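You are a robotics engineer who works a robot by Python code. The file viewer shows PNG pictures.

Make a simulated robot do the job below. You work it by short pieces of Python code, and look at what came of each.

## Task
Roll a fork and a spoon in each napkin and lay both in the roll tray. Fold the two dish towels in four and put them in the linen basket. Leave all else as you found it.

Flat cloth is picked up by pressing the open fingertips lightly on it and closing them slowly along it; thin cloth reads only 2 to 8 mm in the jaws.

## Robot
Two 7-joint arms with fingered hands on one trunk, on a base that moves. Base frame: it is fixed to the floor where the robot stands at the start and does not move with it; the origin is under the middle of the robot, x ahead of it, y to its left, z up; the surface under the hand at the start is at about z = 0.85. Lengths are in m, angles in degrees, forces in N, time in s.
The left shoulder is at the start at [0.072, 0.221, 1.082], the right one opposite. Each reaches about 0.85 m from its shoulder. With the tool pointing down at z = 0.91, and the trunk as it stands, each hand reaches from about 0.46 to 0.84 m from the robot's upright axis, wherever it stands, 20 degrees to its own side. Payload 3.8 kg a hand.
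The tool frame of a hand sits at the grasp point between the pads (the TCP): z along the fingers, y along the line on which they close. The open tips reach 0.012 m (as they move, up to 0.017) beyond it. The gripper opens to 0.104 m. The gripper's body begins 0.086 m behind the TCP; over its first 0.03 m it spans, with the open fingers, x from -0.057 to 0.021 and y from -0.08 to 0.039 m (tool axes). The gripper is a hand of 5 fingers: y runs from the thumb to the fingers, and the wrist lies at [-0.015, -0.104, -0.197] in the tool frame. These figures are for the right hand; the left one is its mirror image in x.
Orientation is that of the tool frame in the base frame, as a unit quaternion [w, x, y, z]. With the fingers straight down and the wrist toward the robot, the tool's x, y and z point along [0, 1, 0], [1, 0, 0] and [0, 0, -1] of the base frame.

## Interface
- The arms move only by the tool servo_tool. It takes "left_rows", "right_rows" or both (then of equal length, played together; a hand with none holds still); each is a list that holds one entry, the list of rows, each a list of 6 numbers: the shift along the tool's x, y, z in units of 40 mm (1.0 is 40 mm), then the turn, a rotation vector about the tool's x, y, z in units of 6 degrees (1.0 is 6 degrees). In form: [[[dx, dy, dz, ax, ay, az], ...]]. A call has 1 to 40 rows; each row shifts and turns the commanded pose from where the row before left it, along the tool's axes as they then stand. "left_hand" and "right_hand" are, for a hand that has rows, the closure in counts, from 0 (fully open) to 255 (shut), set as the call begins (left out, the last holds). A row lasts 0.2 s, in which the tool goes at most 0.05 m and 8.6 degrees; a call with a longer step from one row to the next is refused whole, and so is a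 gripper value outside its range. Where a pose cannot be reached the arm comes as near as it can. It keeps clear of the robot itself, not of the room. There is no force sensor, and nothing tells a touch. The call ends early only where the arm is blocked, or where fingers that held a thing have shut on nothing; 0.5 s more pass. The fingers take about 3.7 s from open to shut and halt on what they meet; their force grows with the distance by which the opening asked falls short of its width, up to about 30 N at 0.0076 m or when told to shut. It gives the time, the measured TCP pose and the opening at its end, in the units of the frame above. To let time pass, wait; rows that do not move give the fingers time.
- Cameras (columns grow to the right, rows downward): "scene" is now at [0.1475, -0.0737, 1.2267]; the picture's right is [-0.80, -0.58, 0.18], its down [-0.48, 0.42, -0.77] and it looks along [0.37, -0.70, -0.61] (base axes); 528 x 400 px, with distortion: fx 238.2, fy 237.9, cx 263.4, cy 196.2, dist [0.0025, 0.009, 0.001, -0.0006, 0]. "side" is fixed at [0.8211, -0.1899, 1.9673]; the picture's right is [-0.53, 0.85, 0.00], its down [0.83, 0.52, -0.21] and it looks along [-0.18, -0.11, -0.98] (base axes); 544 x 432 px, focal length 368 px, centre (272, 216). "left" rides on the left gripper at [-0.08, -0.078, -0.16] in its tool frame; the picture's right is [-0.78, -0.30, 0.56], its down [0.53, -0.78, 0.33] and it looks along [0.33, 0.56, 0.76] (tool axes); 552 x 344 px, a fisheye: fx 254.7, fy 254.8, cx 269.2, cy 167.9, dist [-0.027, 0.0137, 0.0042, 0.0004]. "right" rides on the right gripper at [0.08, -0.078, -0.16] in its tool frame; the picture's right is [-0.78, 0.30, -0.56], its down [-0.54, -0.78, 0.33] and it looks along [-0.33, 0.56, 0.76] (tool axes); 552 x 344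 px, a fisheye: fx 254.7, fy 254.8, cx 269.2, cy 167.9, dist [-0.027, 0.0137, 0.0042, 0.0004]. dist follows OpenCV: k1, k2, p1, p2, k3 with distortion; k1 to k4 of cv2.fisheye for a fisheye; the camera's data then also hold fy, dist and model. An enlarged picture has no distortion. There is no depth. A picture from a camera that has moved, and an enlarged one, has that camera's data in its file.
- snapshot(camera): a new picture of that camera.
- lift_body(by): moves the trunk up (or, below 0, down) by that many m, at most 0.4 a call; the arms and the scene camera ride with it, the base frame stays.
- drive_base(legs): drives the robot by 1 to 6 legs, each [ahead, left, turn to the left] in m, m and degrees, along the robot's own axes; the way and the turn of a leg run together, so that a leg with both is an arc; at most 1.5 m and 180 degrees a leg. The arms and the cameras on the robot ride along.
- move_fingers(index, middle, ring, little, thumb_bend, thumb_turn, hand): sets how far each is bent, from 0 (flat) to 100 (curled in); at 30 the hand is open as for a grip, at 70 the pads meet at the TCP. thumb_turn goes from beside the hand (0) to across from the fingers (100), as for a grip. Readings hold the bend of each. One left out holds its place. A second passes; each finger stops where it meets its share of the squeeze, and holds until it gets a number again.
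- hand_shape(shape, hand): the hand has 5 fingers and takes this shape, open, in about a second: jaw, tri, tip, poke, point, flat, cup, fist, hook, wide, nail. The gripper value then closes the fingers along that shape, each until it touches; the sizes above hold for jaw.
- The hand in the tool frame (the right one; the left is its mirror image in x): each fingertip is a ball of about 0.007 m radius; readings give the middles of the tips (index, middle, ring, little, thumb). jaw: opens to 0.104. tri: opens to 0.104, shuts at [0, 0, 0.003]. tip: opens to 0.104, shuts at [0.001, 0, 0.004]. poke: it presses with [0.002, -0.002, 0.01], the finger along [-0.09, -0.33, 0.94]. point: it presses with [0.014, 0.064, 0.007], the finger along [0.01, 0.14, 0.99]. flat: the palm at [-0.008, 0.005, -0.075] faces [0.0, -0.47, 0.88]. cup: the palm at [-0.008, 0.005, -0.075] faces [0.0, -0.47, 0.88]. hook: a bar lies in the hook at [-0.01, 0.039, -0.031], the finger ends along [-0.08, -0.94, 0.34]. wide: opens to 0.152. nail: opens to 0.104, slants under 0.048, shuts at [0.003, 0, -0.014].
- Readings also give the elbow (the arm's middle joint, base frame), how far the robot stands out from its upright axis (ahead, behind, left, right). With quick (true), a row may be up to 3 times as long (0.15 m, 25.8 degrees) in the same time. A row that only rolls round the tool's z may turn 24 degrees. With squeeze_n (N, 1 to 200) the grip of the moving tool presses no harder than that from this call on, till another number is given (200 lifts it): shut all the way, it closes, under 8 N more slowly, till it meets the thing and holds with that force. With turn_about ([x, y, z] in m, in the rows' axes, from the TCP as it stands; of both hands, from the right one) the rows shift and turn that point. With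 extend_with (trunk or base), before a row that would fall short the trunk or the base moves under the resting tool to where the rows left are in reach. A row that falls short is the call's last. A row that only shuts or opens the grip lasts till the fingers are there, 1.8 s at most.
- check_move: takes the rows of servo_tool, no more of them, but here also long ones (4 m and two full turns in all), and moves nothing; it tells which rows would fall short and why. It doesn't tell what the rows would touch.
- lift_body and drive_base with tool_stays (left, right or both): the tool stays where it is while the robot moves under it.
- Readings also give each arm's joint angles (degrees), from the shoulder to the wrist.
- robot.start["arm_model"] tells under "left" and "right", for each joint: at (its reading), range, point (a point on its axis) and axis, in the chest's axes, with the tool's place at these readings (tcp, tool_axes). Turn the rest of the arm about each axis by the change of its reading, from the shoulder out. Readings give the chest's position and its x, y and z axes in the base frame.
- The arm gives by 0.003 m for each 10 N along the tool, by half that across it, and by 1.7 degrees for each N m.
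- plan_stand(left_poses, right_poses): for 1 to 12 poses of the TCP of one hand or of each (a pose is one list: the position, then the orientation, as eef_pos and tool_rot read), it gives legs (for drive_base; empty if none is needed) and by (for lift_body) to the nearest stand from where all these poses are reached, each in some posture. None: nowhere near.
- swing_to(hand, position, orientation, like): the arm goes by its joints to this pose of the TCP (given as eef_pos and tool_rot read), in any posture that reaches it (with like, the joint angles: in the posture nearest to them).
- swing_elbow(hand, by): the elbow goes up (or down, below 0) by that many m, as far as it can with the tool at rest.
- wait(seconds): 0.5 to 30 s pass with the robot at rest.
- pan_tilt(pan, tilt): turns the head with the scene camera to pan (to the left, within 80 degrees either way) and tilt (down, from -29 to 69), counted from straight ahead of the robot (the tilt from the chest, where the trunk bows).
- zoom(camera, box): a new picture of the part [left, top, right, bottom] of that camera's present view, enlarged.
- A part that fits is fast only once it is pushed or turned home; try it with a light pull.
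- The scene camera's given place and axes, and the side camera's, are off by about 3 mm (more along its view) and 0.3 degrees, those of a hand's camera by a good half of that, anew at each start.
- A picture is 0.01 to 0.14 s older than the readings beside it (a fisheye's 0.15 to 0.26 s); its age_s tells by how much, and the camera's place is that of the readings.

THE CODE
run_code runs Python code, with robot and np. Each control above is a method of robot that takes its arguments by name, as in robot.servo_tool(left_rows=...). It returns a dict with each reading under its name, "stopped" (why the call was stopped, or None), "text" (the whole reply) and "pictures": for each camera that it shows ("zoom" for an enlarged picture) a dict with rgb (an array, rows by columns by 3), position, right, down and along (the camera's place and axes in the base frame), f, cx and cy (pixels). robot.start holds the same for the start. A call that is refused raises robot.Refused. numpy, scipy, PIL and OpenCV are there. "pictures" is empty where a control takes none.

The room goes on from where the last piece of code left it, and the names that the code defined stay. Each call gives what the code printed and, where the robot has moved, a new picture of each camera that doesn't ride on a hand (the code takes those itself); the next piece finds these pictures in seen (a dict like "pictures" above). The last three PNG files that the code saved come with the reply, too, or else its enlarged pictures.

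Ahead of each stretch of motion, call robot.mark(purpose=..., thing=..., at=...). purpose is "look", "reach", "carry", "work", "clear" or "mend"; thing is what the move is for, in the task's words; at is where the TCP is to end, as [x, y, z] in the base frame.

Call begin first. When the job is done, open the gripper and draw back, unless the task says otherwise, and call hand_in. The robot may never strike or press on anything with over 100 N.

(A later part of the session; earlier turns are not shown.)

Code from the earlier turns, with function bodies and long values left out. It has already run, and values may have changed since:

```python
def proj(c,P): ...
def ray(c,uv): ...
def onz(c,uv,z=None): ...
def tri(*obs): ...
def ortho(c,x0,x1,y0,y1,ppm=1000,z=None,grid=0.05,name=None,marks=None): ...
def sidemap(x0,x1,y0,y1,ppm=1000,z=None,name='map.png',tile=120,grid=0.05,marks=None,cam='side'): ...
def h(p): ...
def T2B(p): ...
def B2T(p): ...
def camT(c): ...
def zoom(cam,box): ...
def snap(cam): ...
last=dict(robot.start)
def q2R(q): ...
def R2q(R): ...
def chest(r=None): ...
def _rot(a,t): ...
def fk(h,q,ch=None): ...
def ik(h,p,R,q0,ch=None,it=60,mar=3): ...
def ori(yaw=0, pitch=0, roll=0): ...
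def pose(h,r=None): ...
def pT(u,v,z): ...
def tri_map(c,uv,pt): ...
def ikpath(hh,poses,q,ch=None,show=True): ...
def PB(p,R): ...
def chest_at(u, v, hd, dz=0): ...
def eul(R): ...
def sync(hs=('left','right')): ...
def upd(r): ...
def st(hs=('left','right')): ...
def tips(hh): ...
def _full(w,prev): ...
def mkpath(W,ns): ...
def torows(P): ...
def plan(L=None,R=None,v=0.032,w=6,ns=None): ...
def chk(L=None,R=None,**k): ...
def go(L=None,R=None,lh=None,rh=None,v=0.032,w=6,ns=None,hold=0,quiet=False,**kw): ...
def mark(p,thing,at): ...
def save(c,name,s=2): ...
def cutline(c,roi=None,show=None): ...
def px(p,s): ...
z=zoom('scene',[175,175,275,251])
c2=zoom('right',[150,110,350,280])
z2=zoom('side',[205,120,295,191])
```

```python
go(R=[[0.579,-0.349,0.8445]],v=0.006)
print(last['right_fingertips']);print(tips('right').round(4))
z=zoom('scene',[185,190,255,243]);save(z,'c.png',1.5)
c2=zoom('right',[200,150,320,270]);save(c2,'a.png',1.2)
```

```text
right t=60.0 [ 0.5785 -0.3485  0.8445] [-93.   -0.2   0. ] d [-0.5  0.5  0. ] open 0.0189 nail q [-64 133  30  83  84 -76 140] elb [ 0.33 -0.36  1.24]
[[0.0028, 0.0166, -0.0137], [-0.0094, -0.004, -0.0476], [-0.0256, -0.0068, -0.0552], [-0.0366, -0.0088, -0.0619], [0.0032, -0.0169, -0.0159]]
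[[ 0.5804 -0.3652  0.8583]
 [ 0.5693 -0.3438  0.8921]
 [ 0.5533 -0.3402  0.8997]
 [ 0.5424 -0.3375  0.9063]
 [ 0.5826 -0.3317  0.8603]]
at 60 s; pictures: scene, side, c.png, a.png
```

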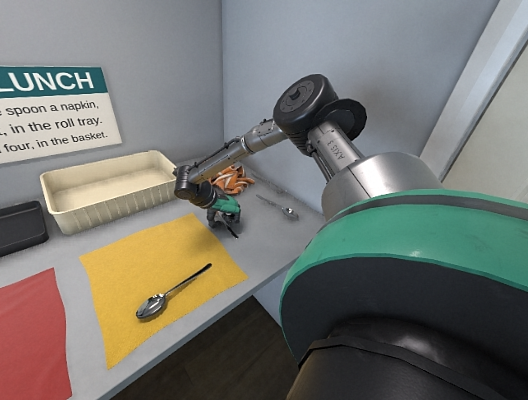

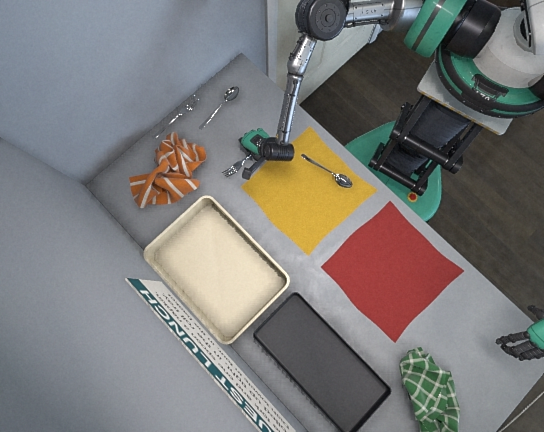

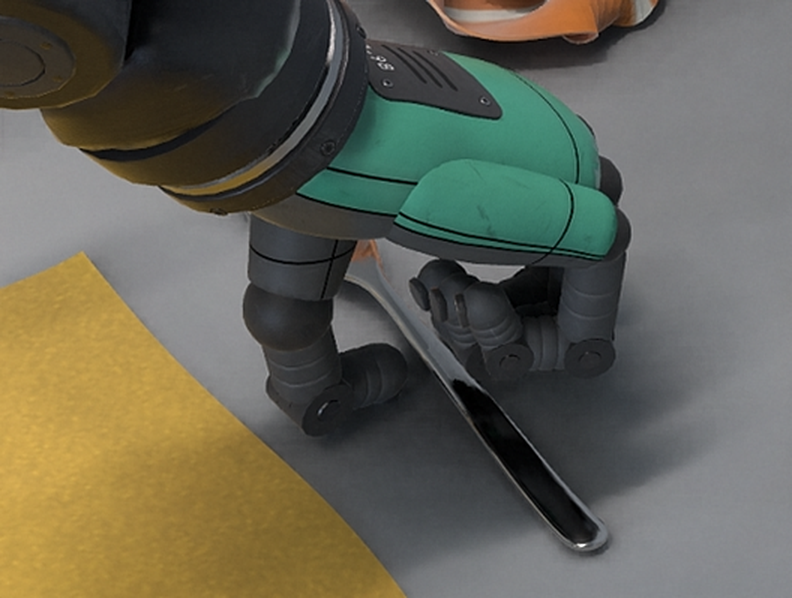

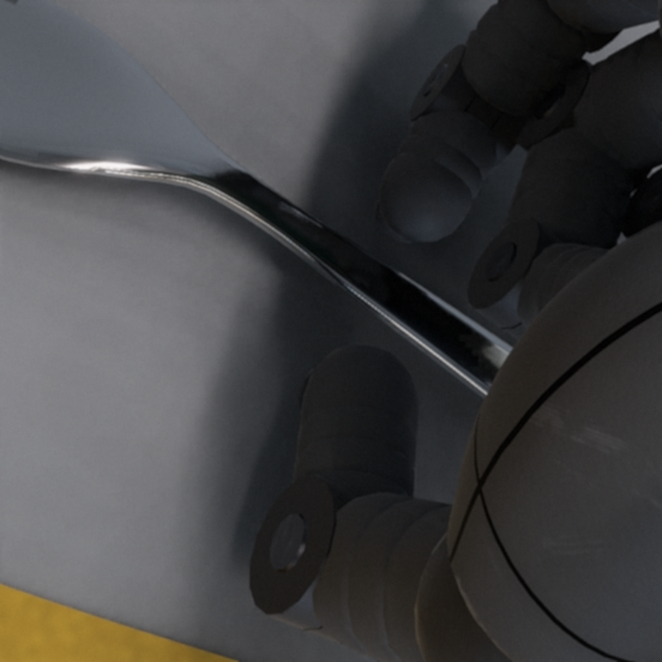

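```python
go(R=[[None,None,0.8438]],rh=255,ns=[6],squeeze_n=5)
print(last['right_fingertips'])
c2=zoom('right',[200,150,320,270]);save(c2,'a.png',1.2)
mark('carry','fork',[0.457,-0.16,0.865])
go(R=[[None,None,0.872]],v=0.007)
print(last['right_fingertips'])
z=zoom('scene',[175,175,275,251]);save(z,'c.png',1.5)
c2=zoom('right',[150,110,350,280]);save(c2,'b.png',1.2)
```

```text
right t=62.2 [ 0.5787 -0.3485  0.844 ] [-93.   -0.1   0. ] d [-0.3  0.5  0.2] open 0.0038 nail q [-64 133  30  82  84 -76 140] elb [ 0.33 -0.36  1.24]
[[0.0036, 0.0071, -0.0143], [-0.0082, -0.003, -0.057], [-0.0247, -0.0061, -0.0633], [-0.0358, -0.0055, -0.07], [0.003, -0.0122, -0.0166]]
right t=63.4 [ 0.5787 -0.3486  0.8719] [-93.   -0.1   0.1] d [-0.3  0.4 -0.1] open 0.0019 nail q [-59 131  30  85  85 -79 138] elb [ 0.33 -0.37  1.25]
[[0.0034, 0.0058, -0.0145], [-0.0082, -0.003, -0.057], [-0.0244, -0.0052, -0.0639], [-0.0358, -0.0055, -0.07], [0.0025, -0.0109, -0.0145]]
at 63 s; pictures: scene, side, a.png, c.png, b.png
```

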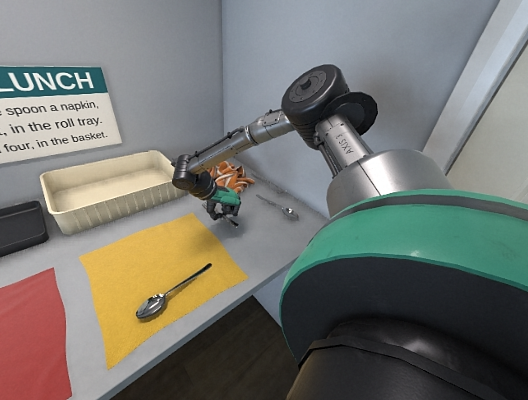

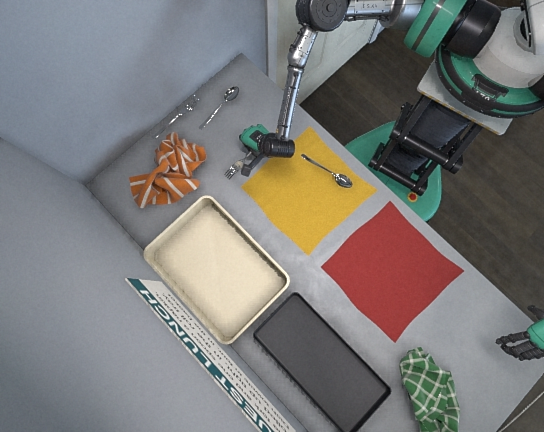

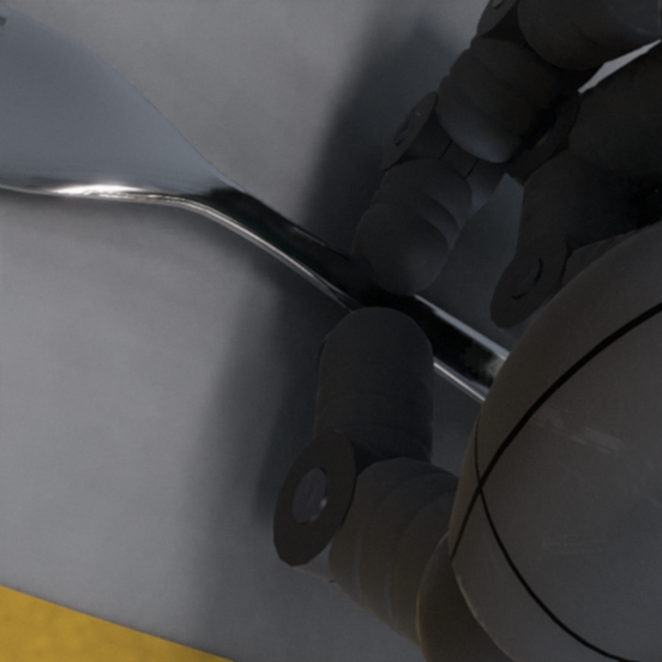

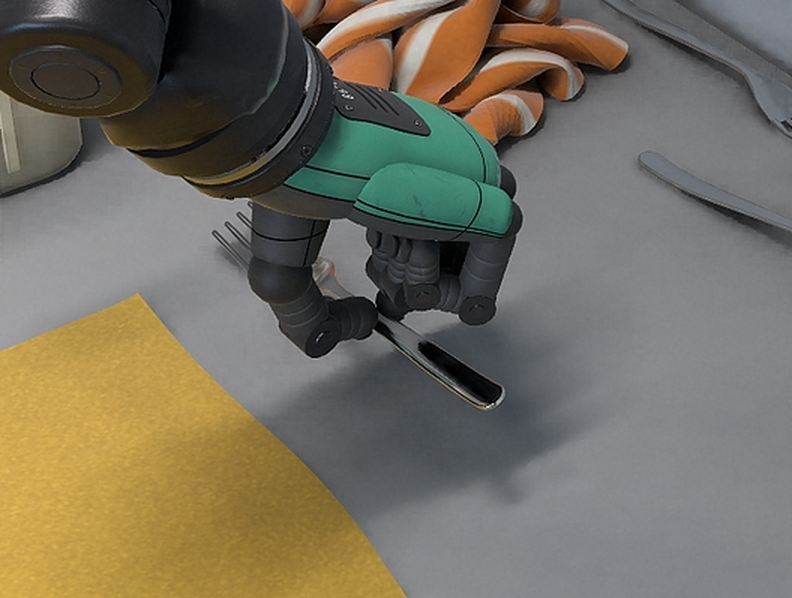

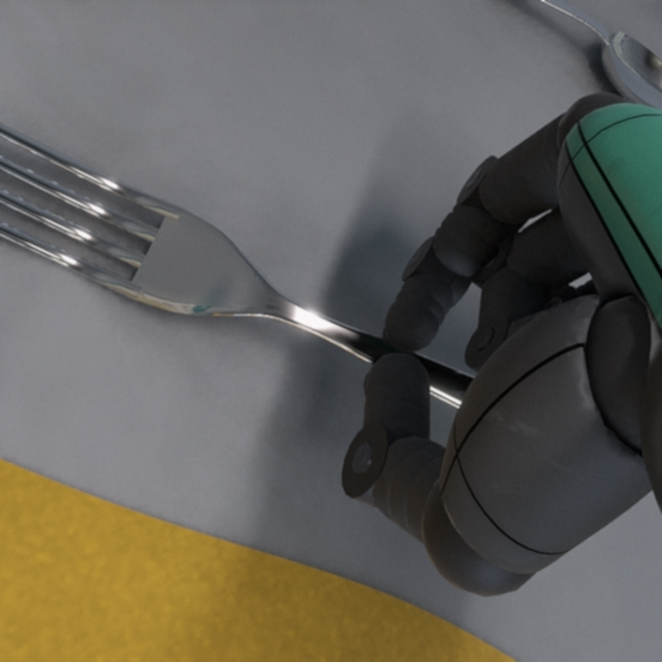

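```python
z2=zoom('side',[205,120,295,191]);save(z2,'b.png',2)
c3=zoom('right',[100,110,300,260]);save(c3,'a.png',1.5)
```

```text
at 63 s; pictures: b.png, a.png
```

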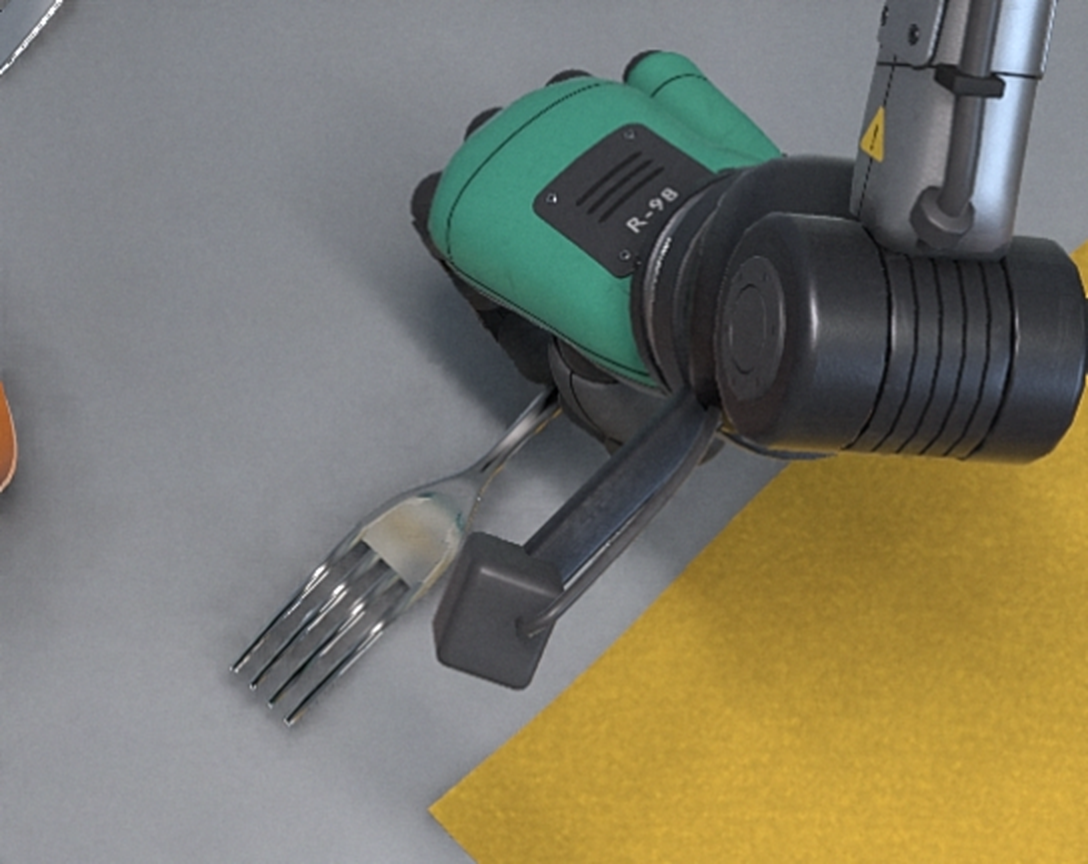

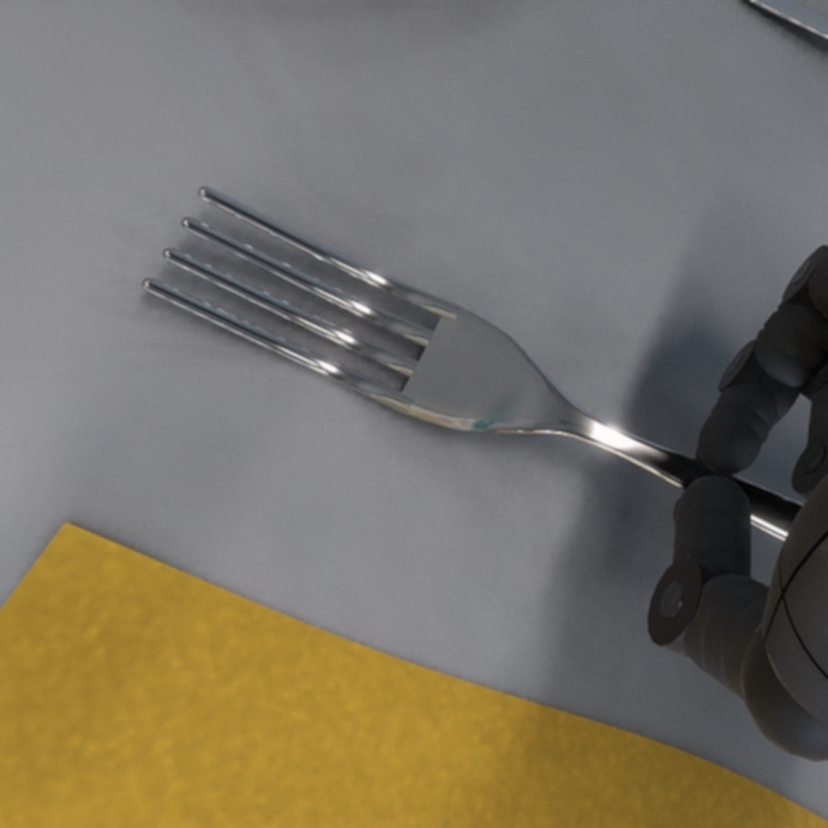

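```python
print(eul(ori(-93,0,15)),ori(-93,0,15).round(2))
go(R=[[0.575,-0.345,0.905,-90,0,12]],v=0.007,w=3)
print(last['right_fingertips'])
z=zoom('scene',[165,165,275,248]);save(z,'c.png',1.5)
z2=zoom('side',[205,120,295,191]);save(z2,'b.png',1.5)
c3=zoom('right',[100,110,300,260]);save(c3,'a.png',1.5)
```

```text
[-93.   0.  15.] [[ 0.96 -0.05  0.26]
 [-0.05 -1.   -0.01]
 [ 0.26  0.   -0.97]]
right t=64.7 [ 0.5739 -0.3437  0.9043] [-89.9   0.1  12. ] d [-1.1  1.3 -0.7] open 0.0017 nail q [-48 124  25 101  71 -77 150] elb [ 0.29 -0.4   1.27]
[[0.0034, 0.0058, -0.0145], [-0.0082, -0.003, -0.057], [-0.0244, -0.0052, -0.0639], [-0.0358, -0.0055, -0.07], [0.0025, -0.0109, -0.0145]]
at 65 s; pictures: scene, side, c.png, b.png, a.png
```

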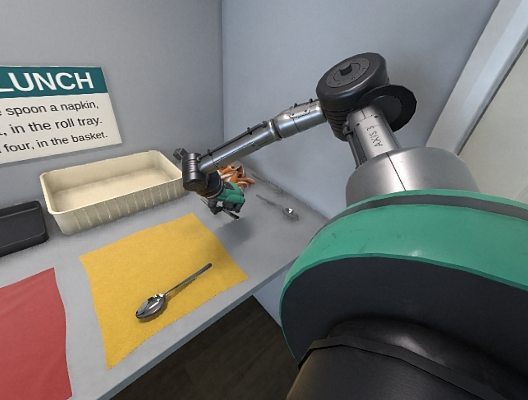

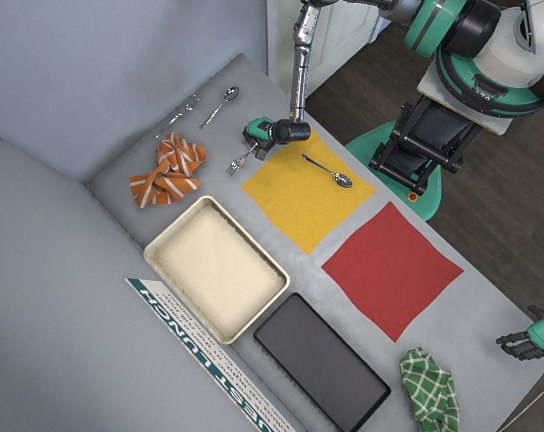

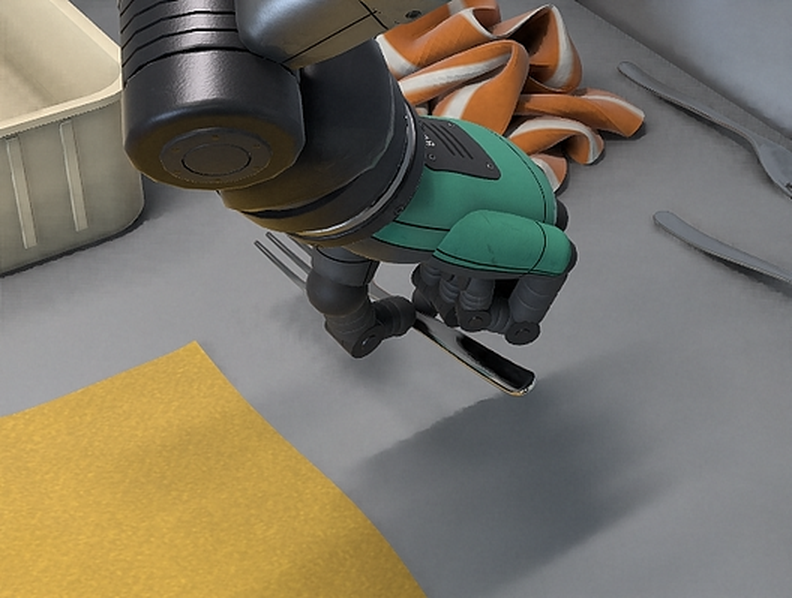

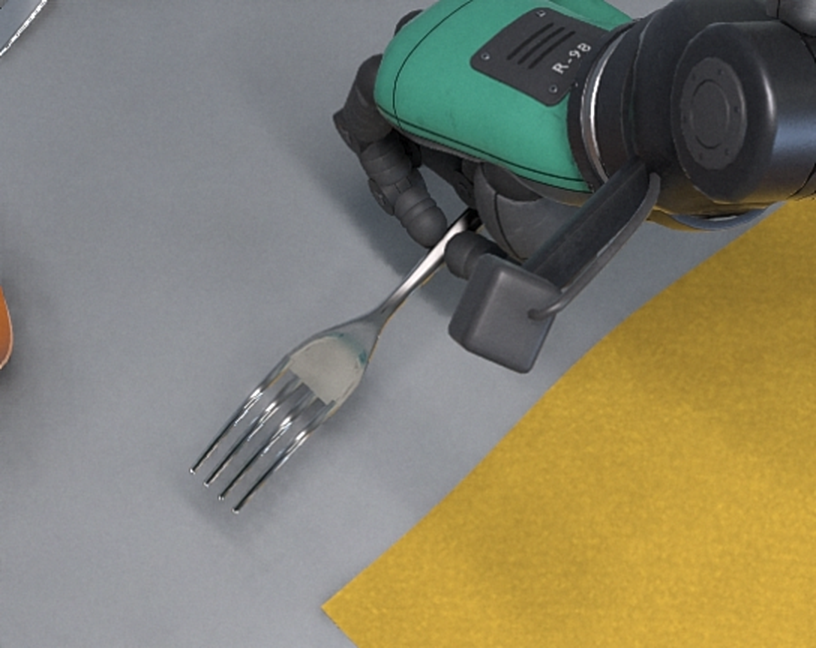

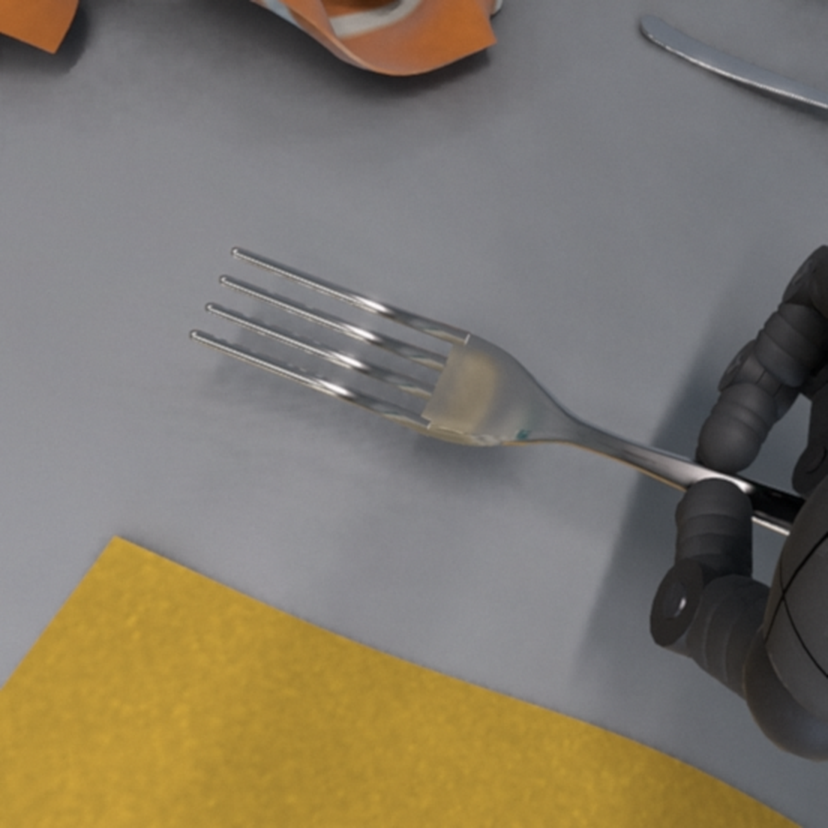

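```python
t1=tri((z2,px((237,511),1.5)),(c3,px((193,335),1.5)),(z,px((256,243),1.5)));t4=tri((z2,px((192,471),1.5)),(c3,px((235,251),1.5)))
nk=tri((z2,px((380,318),1.5)),(c3,px((578,433),1.5)))
print(t1,t4,nk)
p,R=pose('right');OFF2=np.array([0,0.003,-0.004])
tt=(t1[0]+t4[0])/2
best=min([(abs(np.linalg.norm(onz(z,px((527,388),1.5),zq)-tt)-0.194),zq) for zq in np.arange(0.88,0.99,0.001)]);en=onz(z,px((527,388),1.5),best[1]);print('end',en,best)
F={k:R.T@(x+OFF2-p) for k,x in dict(tip=tt,neck=nk[0],end=en).items()};print(F)
m=sidemap(0.35,0.56,-0.32,0.02,ppm=2500,tile=92,name='m2.png',z=0.868,grid=0.02)
```

```text
(array([ 0.6843119 , -0.33333144,  0.89573077]), array([0.0012, 0.003 , 0.003 ])) (array([ 0.68711589, -0.35279185,  0.89537944]), array([0.0014, 0.0014])) (array([ 0.60319561, -0.35042612,  0.89121079]), array([0.0006, 0.0006]))
end [ 0.49668657 -0.3445069   0.937     ] (np.float64(0.00047713834866153215), np.float64(0.937))
{'tip': array([ 0.10675793, -0.00331096,  0.03573606]), 'neck': array([0.02512695, 0.0038688 , 0.02280511]), 'end': array([-0.06951937, -0.00240097, -0.04411746])}
at 65 s; pictures: m2.png
```

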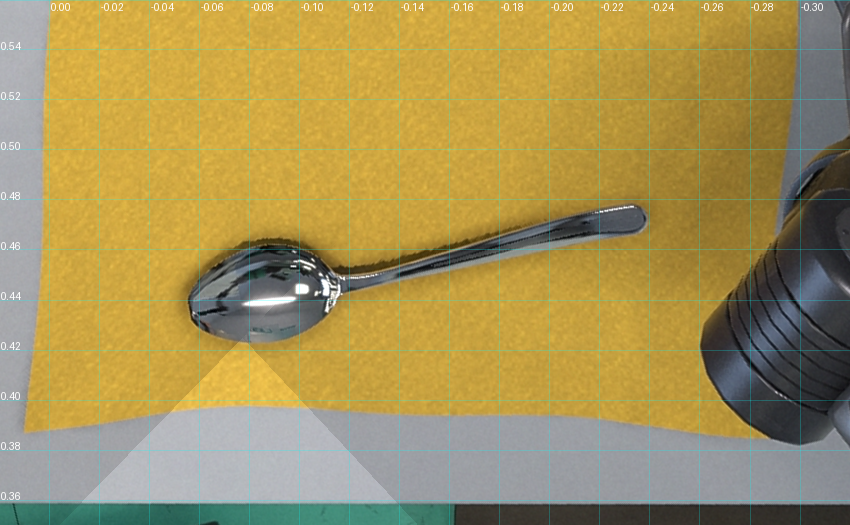

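```python
def at(pt,target,e):
    return list(np.array(target,float)-ori(*e)@np.array(pt,float))+list(e)
NP=np.array([0.003,-0.002,-0.0145])
mark('carry','fork',[0.448,-0.15,0.86])
go(R=[at(NP,[0.555,-0.30,0.945],(-68,0,14)),at(NP,[0.46,-0.17,0.94],(-6,0,15)),at(NP,[0.448,-0.151,0.915],(3,0,15))],v=0.02,w=4.5)
print(last['right_fingertips'])
z2=zoom('side',[285,135,375,206]);save(z2,'b.png',1.5)
z=zoom('scene',[110,230,240,329]);save(z,'c.png',1.5)
c3=zoom('right',[100,110,300,260]);save(c3,'a.png',1.5)
```

```text
right t=69.5 [ 0.4489 -0.1498  0.9   ] [ 3.3 -0.1 15. ] d [-1.   0.2 -0.2] open 0.0015 nail q [-13 103  -8 138  36 -40  94] elb [ 0.2  -0.47  1.24]
[[0.0042, 0.0061, -0.0129], [-0.0082, -0.003, -0.057], [-0.0244, -0.0052, -0.0639], [-0.0358, -0.0055, -0.07], [0.0036, -0.0117, -0.0147]]
at 69 s; pictures: scene, side, b.png, c.png, a.png
```

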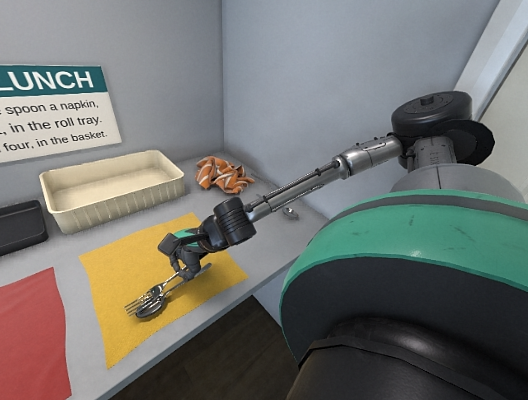

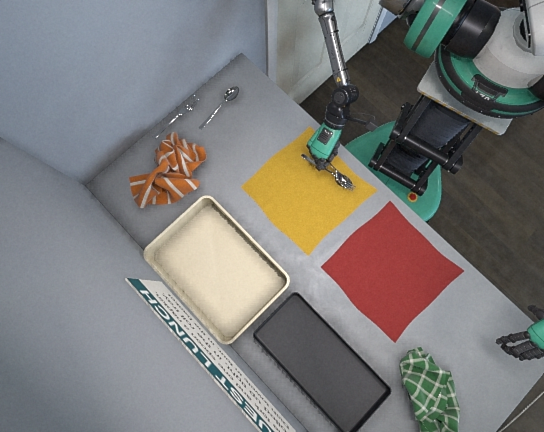

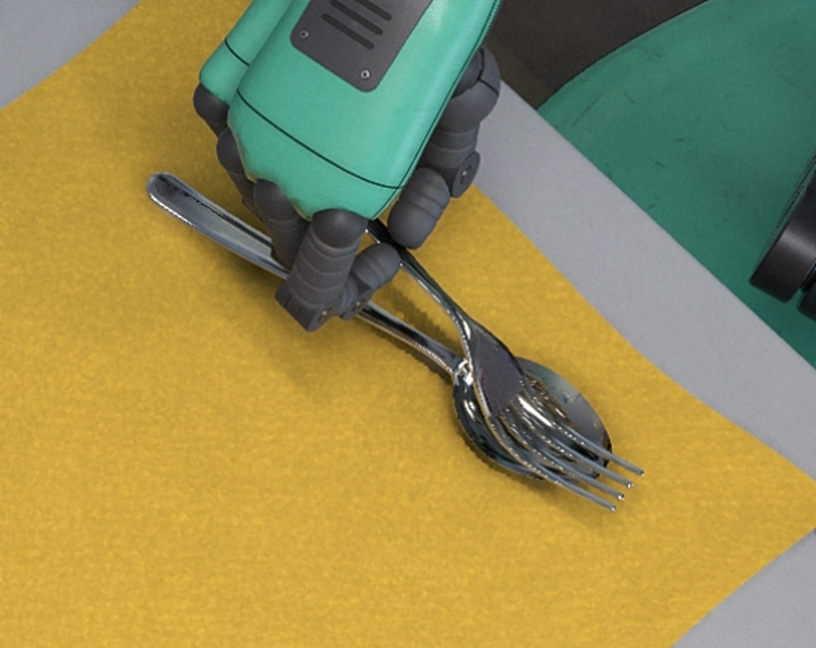

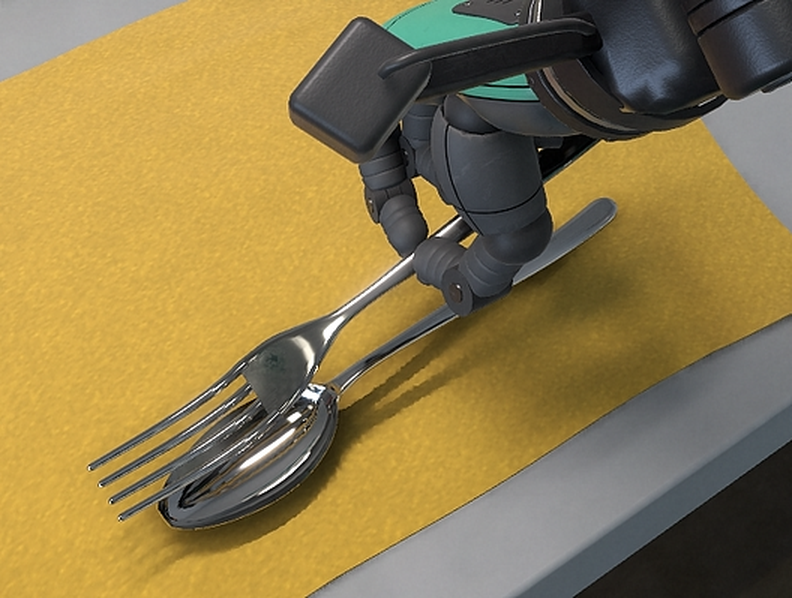

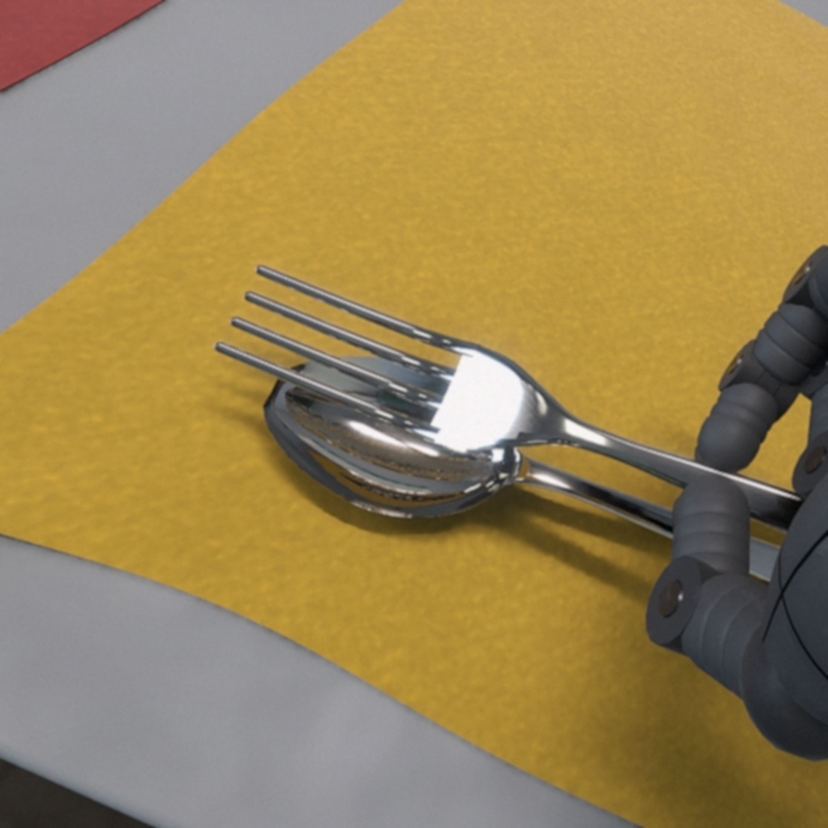

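```python
t1=tri((z2,px((643,473),1.5)),(z,px((120,520),1.5)));t4=tri((z2,px((613,509),1.5)),(z,px((90,468),1.5)));nk=tri((z2,px((462,320),1.5)),(z,px((335,322),1.5)))
sb=tri((z2,px((455,366),1.5)),(z,px((337,385),1.5)))
print(t1,t4,nk,sb)
```

```text
(array([ 0.43494579, -0.04627911,  0.88527167]), array([0.002, 0.002])) (array([ 0.45359667, -0.04447791,  0.89133615]), array([0.002, 0.002])) (array([ 0.44689052, -0.12302983,  0.90616103]), array([0.0012, 0.0012])) (array([ 0.44806939, -0.11818723,  0.87257426]), array([0.002, 0.002]))
at 69 s; pictures: none, as the robot has not moved
```

```python
go(R=[at(NP,[0.448,-0.157,0.877],(3,0,11))],v=0.007)
z=zoom('scene',[110,230,240,329]);save(z,'b.png',1.5)
mark('clear','fork',[0.448,-0.157,0.92])
go(R=[[]],rh=195,ns=[3],squeeze_n=30,quiet=True)
go(R=[at(NP,[0.45,-0.16,0.925],(0,0,6))],v=0.015)
z2=zoom('side',[285,135,375,206]);save(z2,'a.png',1.5)
z=zoom('scene',[110,230,240,329]);save(z,'c.png',1.5)
```

```text
right t=70.9 [ 0.4491 -0.1564  0.8619] [ 3.3 -0.1 10.8] d [-0.9  0.7 -0.3] open 0.0013 nail q [-37 103  10 135  27 -44  99] elb [ 0.22 -0.47  1.23]
right t=73.9 [ 0.4511 -0.1606  0.9097] [ 0.3 -0.1  6.2] d [-0.9  0.8 -0.6] open 0.0239 nail q [-25 105   8 139  39 -54  93] elb [ 0.22 -0.47  1.24]
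at 74 s; pictures: scene, side, b.png, a.png, c.png
```

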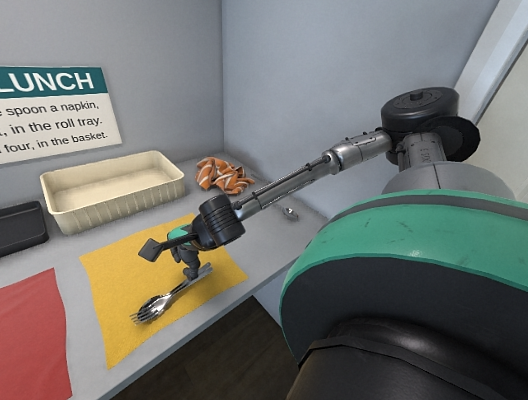

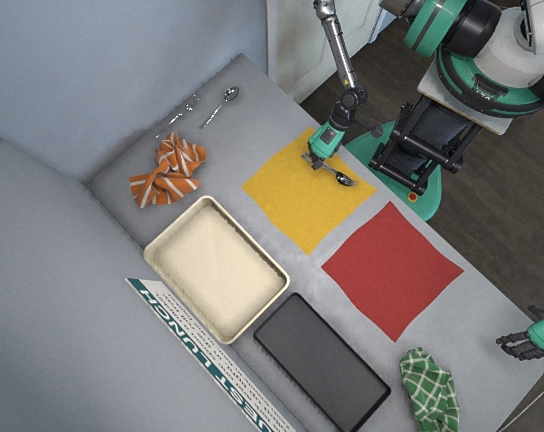

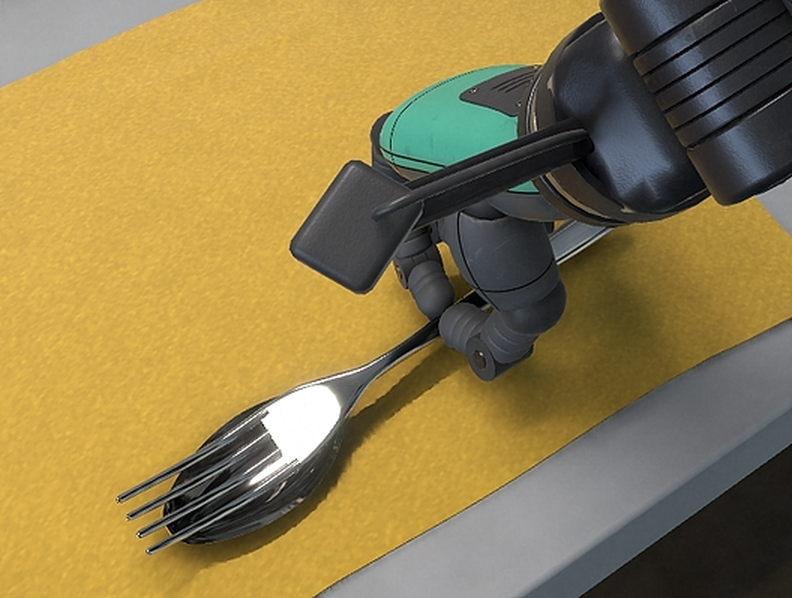

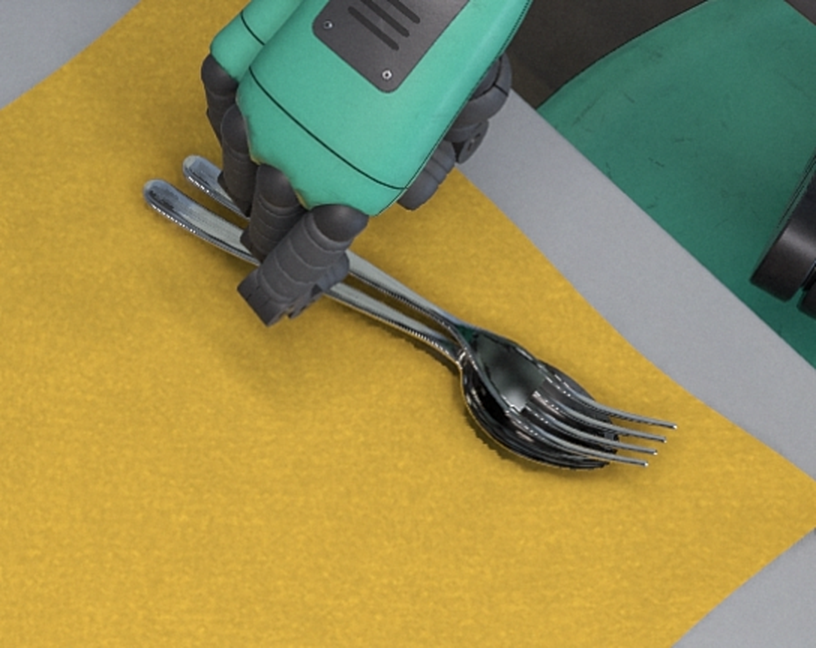

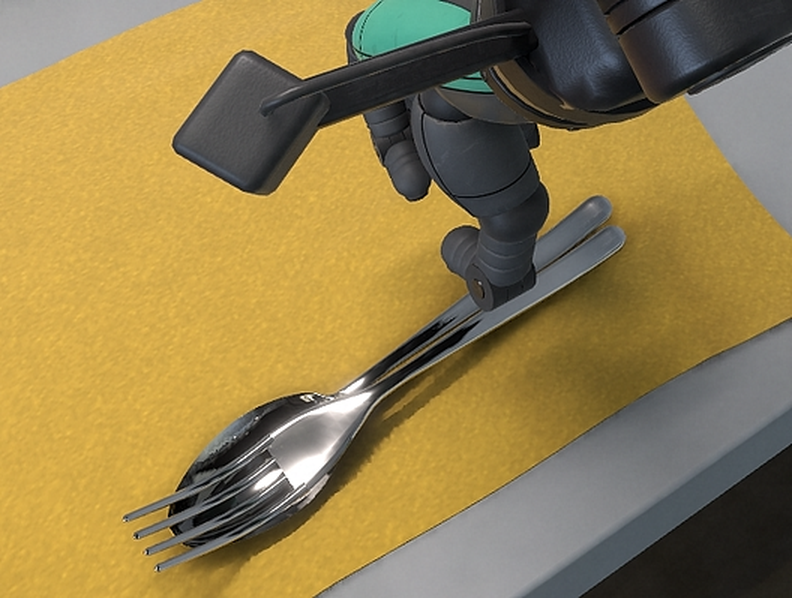

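```python
m=sidemap(0.40,0.82,-0.68,-0.46,ppm=2500,tile=92,name='m2.png',z=0.862,grid=0.02)
z=zoom('scene',[235,170,315,231]);save(z,'c.png',2)
z2=zoom('side',[150,70,245,146]);save(z2,'a.png',2)
chk(R=[[0.46,-0.25,0.94,-30,0,0],[0.482,-0.53,0.92,-80,-2],[0.482,-0.546,0.861,-85,-2]])
```

```text
rows 16
every row is in reach
right fingertips at the last pose, as now bent (base frame): [[0.341, -0.662, 0.875], [0.334, -0.636, 0.908], [0.319, -0.63, 0.916], [0.308, -0.627, 0.923], [0.347, -0.622, 0.874]]
at 74 s; pictures: scene, side, m2.png, c.png, a.png
```

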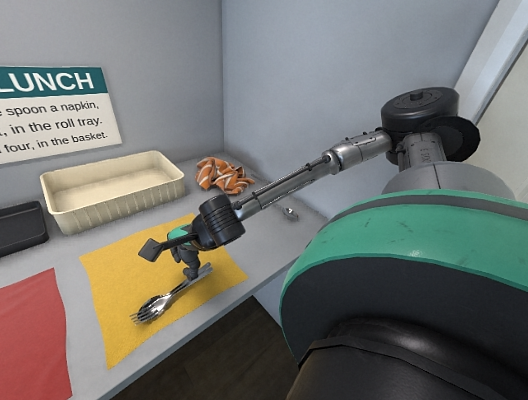

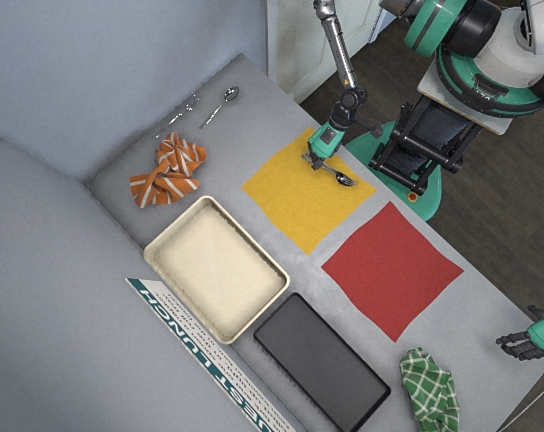

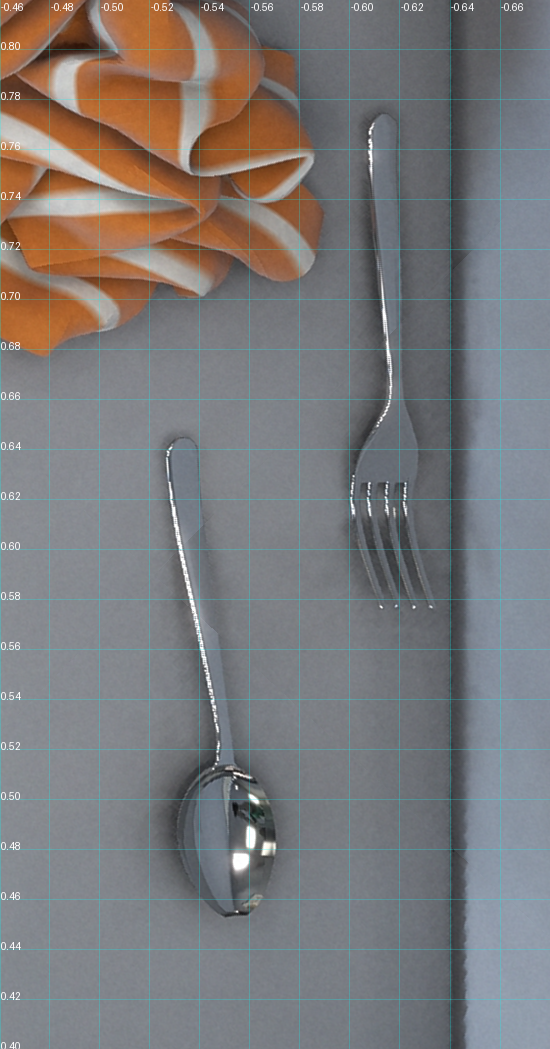

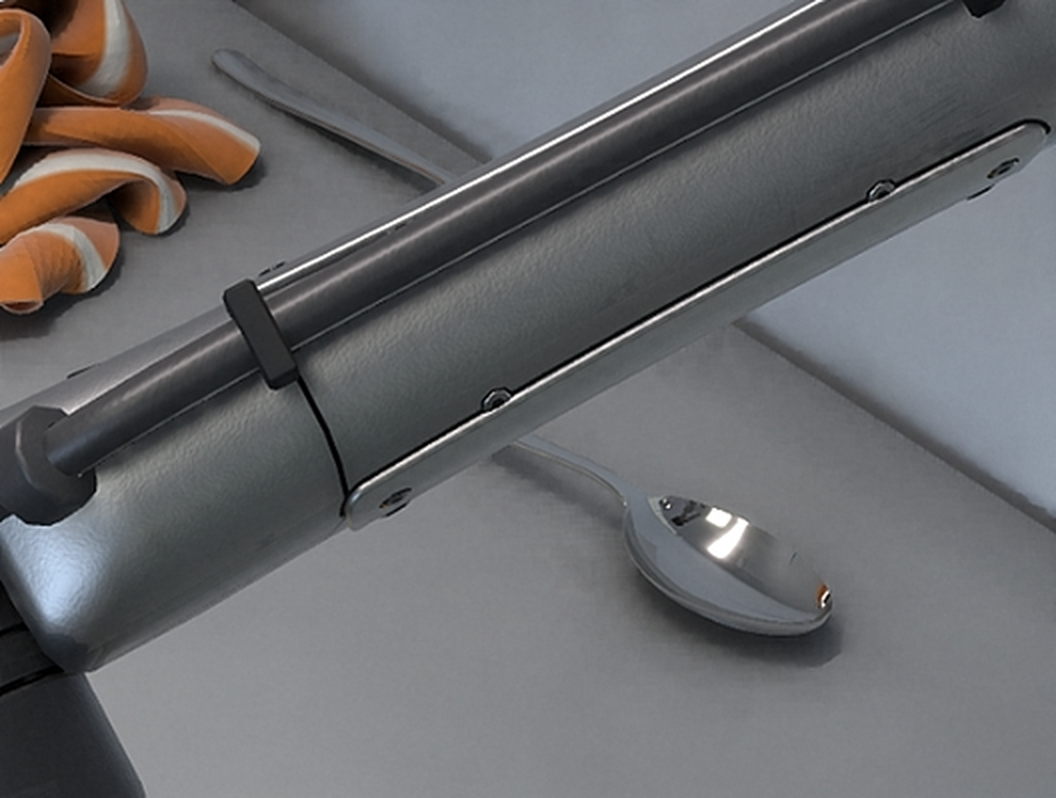

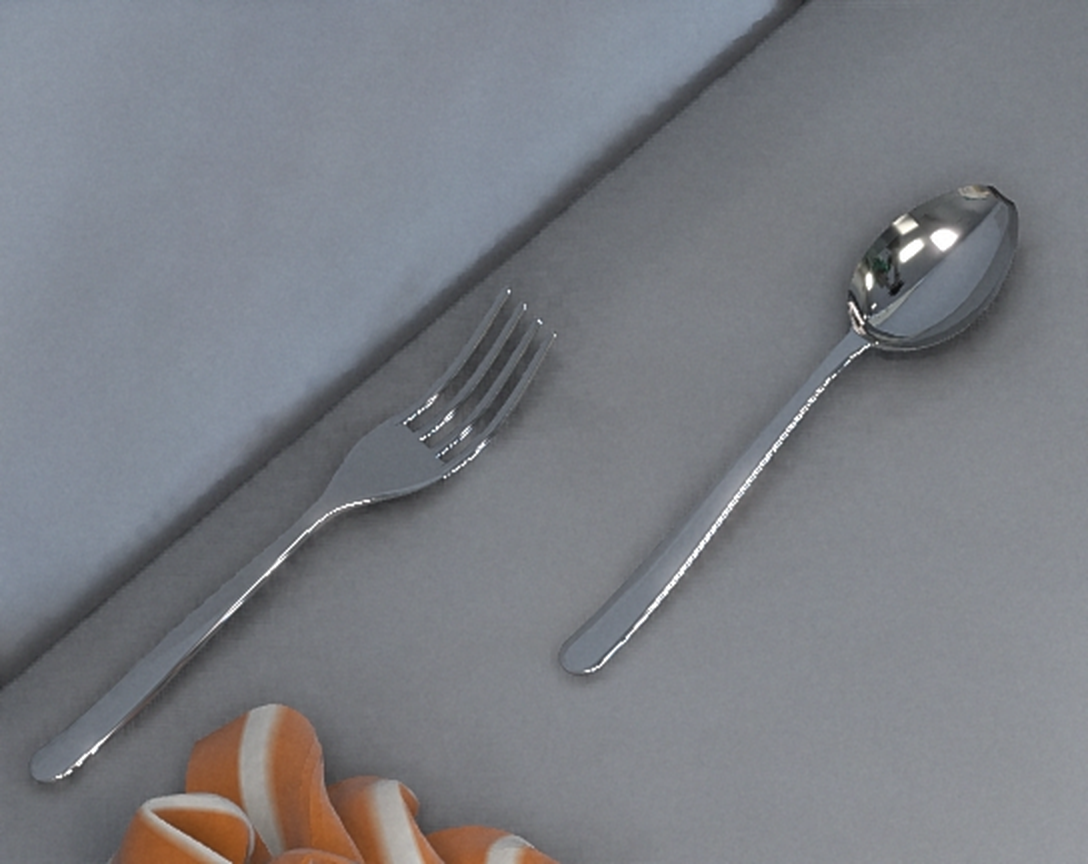

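```python
mark('reach','spoon',[0.4914,-0.544,0.861])
r=upd(robot.hand_shape(shape='tri',hand='right'))
go(R=[[0.465,-0.30,0.945,-38,0,0],[0.49,-0.53,0.915,-82,-2],[0.4914,-0.544,0.88,-84.7,-2]],rh=120,v=[0.03,0.03,0.012],squeeze_n=30)
print(tips('right').round(4))
z=zoom('scene',[250,180,320,233]);save(z,'c.png',1.5)
z2=zoom('side',[195,65,275,129]);save(z2,'b.png',1.5)
c2=zoom('right',[150,110,350,280]);save(c2,'a.png',1.3)
print(proj(z,tips('right')[[0,1,4]])*1.5,proj(z2,tips('right')[[0,1,4]])*1.5)
```

```text
right t=78.9 [ 0.4916 -0.5435  0.8793] [-84.5  -2.    0.4] d [ 0.2  0.5 -0.7] open 0.0542 tri q [  6 101 -29  97  58 -73 117] elb [ 0.18 -0.48  1.23]
[[ 0.5041 -0.576   0.8766]
 [ 0.4864 -0.5788  0.8764]
 [ 0.4654 -0.5364  0.9334]
 [ 0.4544 -0.5369  0.9407]
 [ 0.4879 -0.5091  0.8751]]
[[478.8038433  285.75708065]
 [529.11048876 312.33857359]
 [358.25338827 401.02975386]] [[272.52337837 254.44739785]
 [306.89582412 214.41203688]
 [451.8542852  359.93370556]]
at 79 s; pictures: scene, side, c.png, b.png, a.png
```

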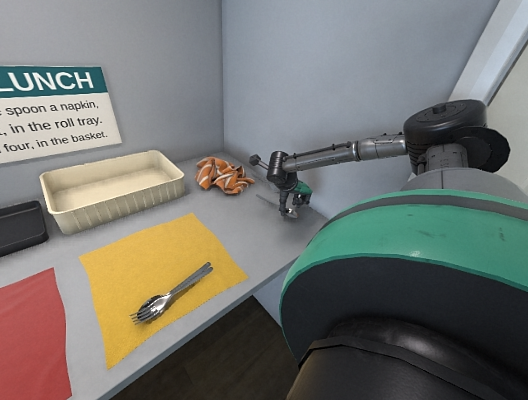

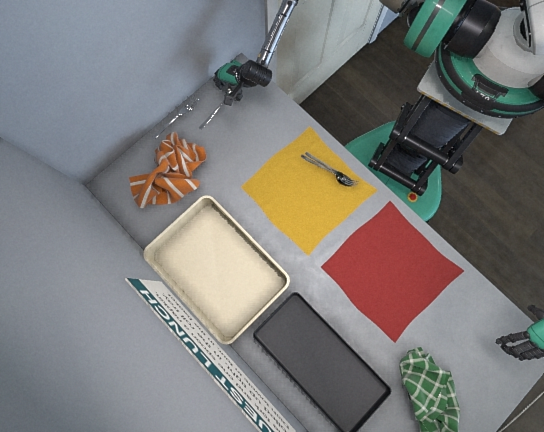

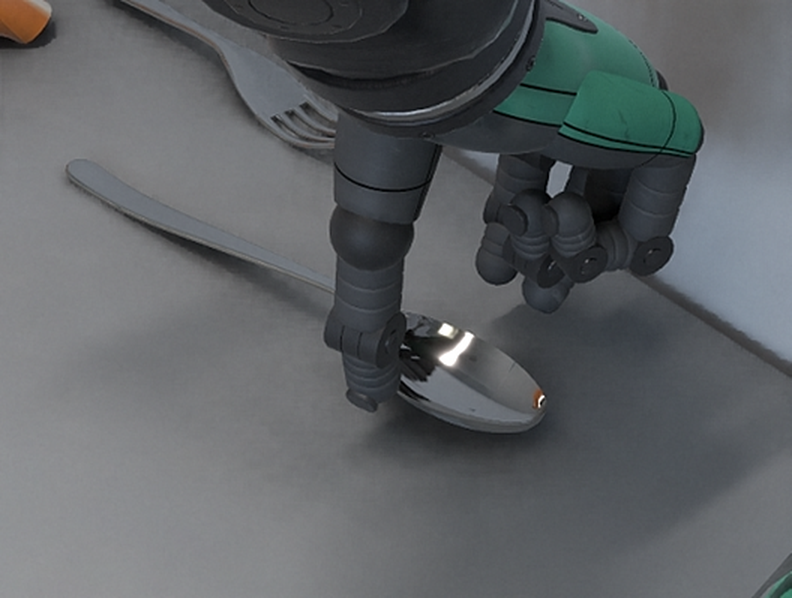

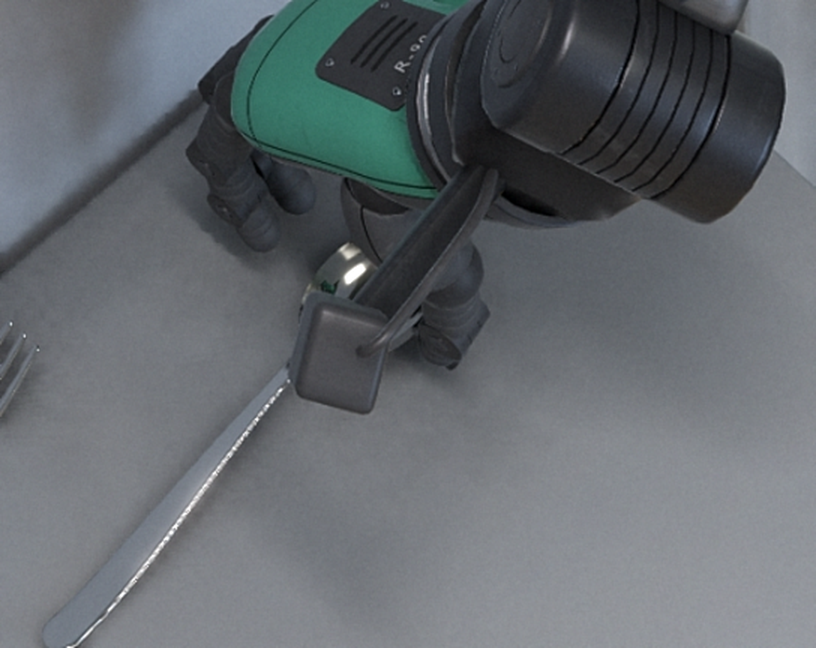

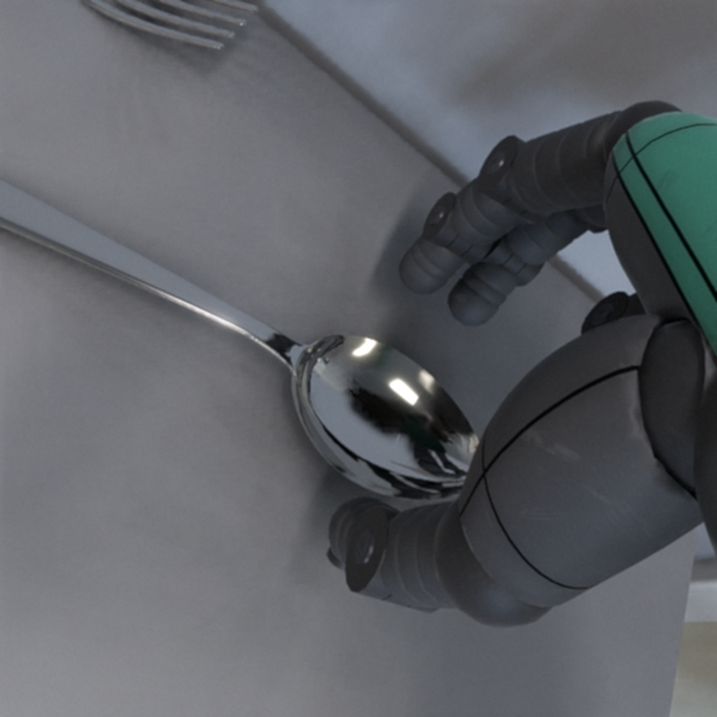

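```python
print(tri((z,px((497,263),1.5)),(z2,px((258,232),1.5)))[0]-tips('right')[0])
go(R=[[0.4914,-0.543,0.861]],v=0.007)
go(R=[[]],rh=255,ns=[9],squeeze_n=7)
print(last['right_fingertips'])
z=zoom('scene',[250,180,320,233]);save(z,'c.png',1.5)
c2=zoom('right',[130,100,350,280]);save(c2,'a.png',1.3)
```

```text
[-0.00031322 -0.00610902  0.00592397]
right t=79.9 [ 0.4912 -0.5426  0.8621] [-84.6  -2.    0.5] d [-0.2  0.4  1.1] open 0.054 tri q [  5  98 -28  96  55 -73 117] elb [ 0.18 -0.48  1.22]
right t=83.6 [ 0.4912 -0.5422  0.8615] [-84.6  -2.2   0.2] d [-0.2  0.8  0.5] open 0.0069 tri q [  5  97 -28  96  55 -74 117] elb [ 0.18 -0.48  1.21]
[[0.0082, 0.005, 0.0038], [-0.0089, 0.0056, 0.003], [-0.0247, -0.0035, -0.0651], [-0.0362, -0.005, -0.0692], [0.0, -0.01, 0.0008]]
at 84 s; pictures: scene, side, c.png, a.png
```

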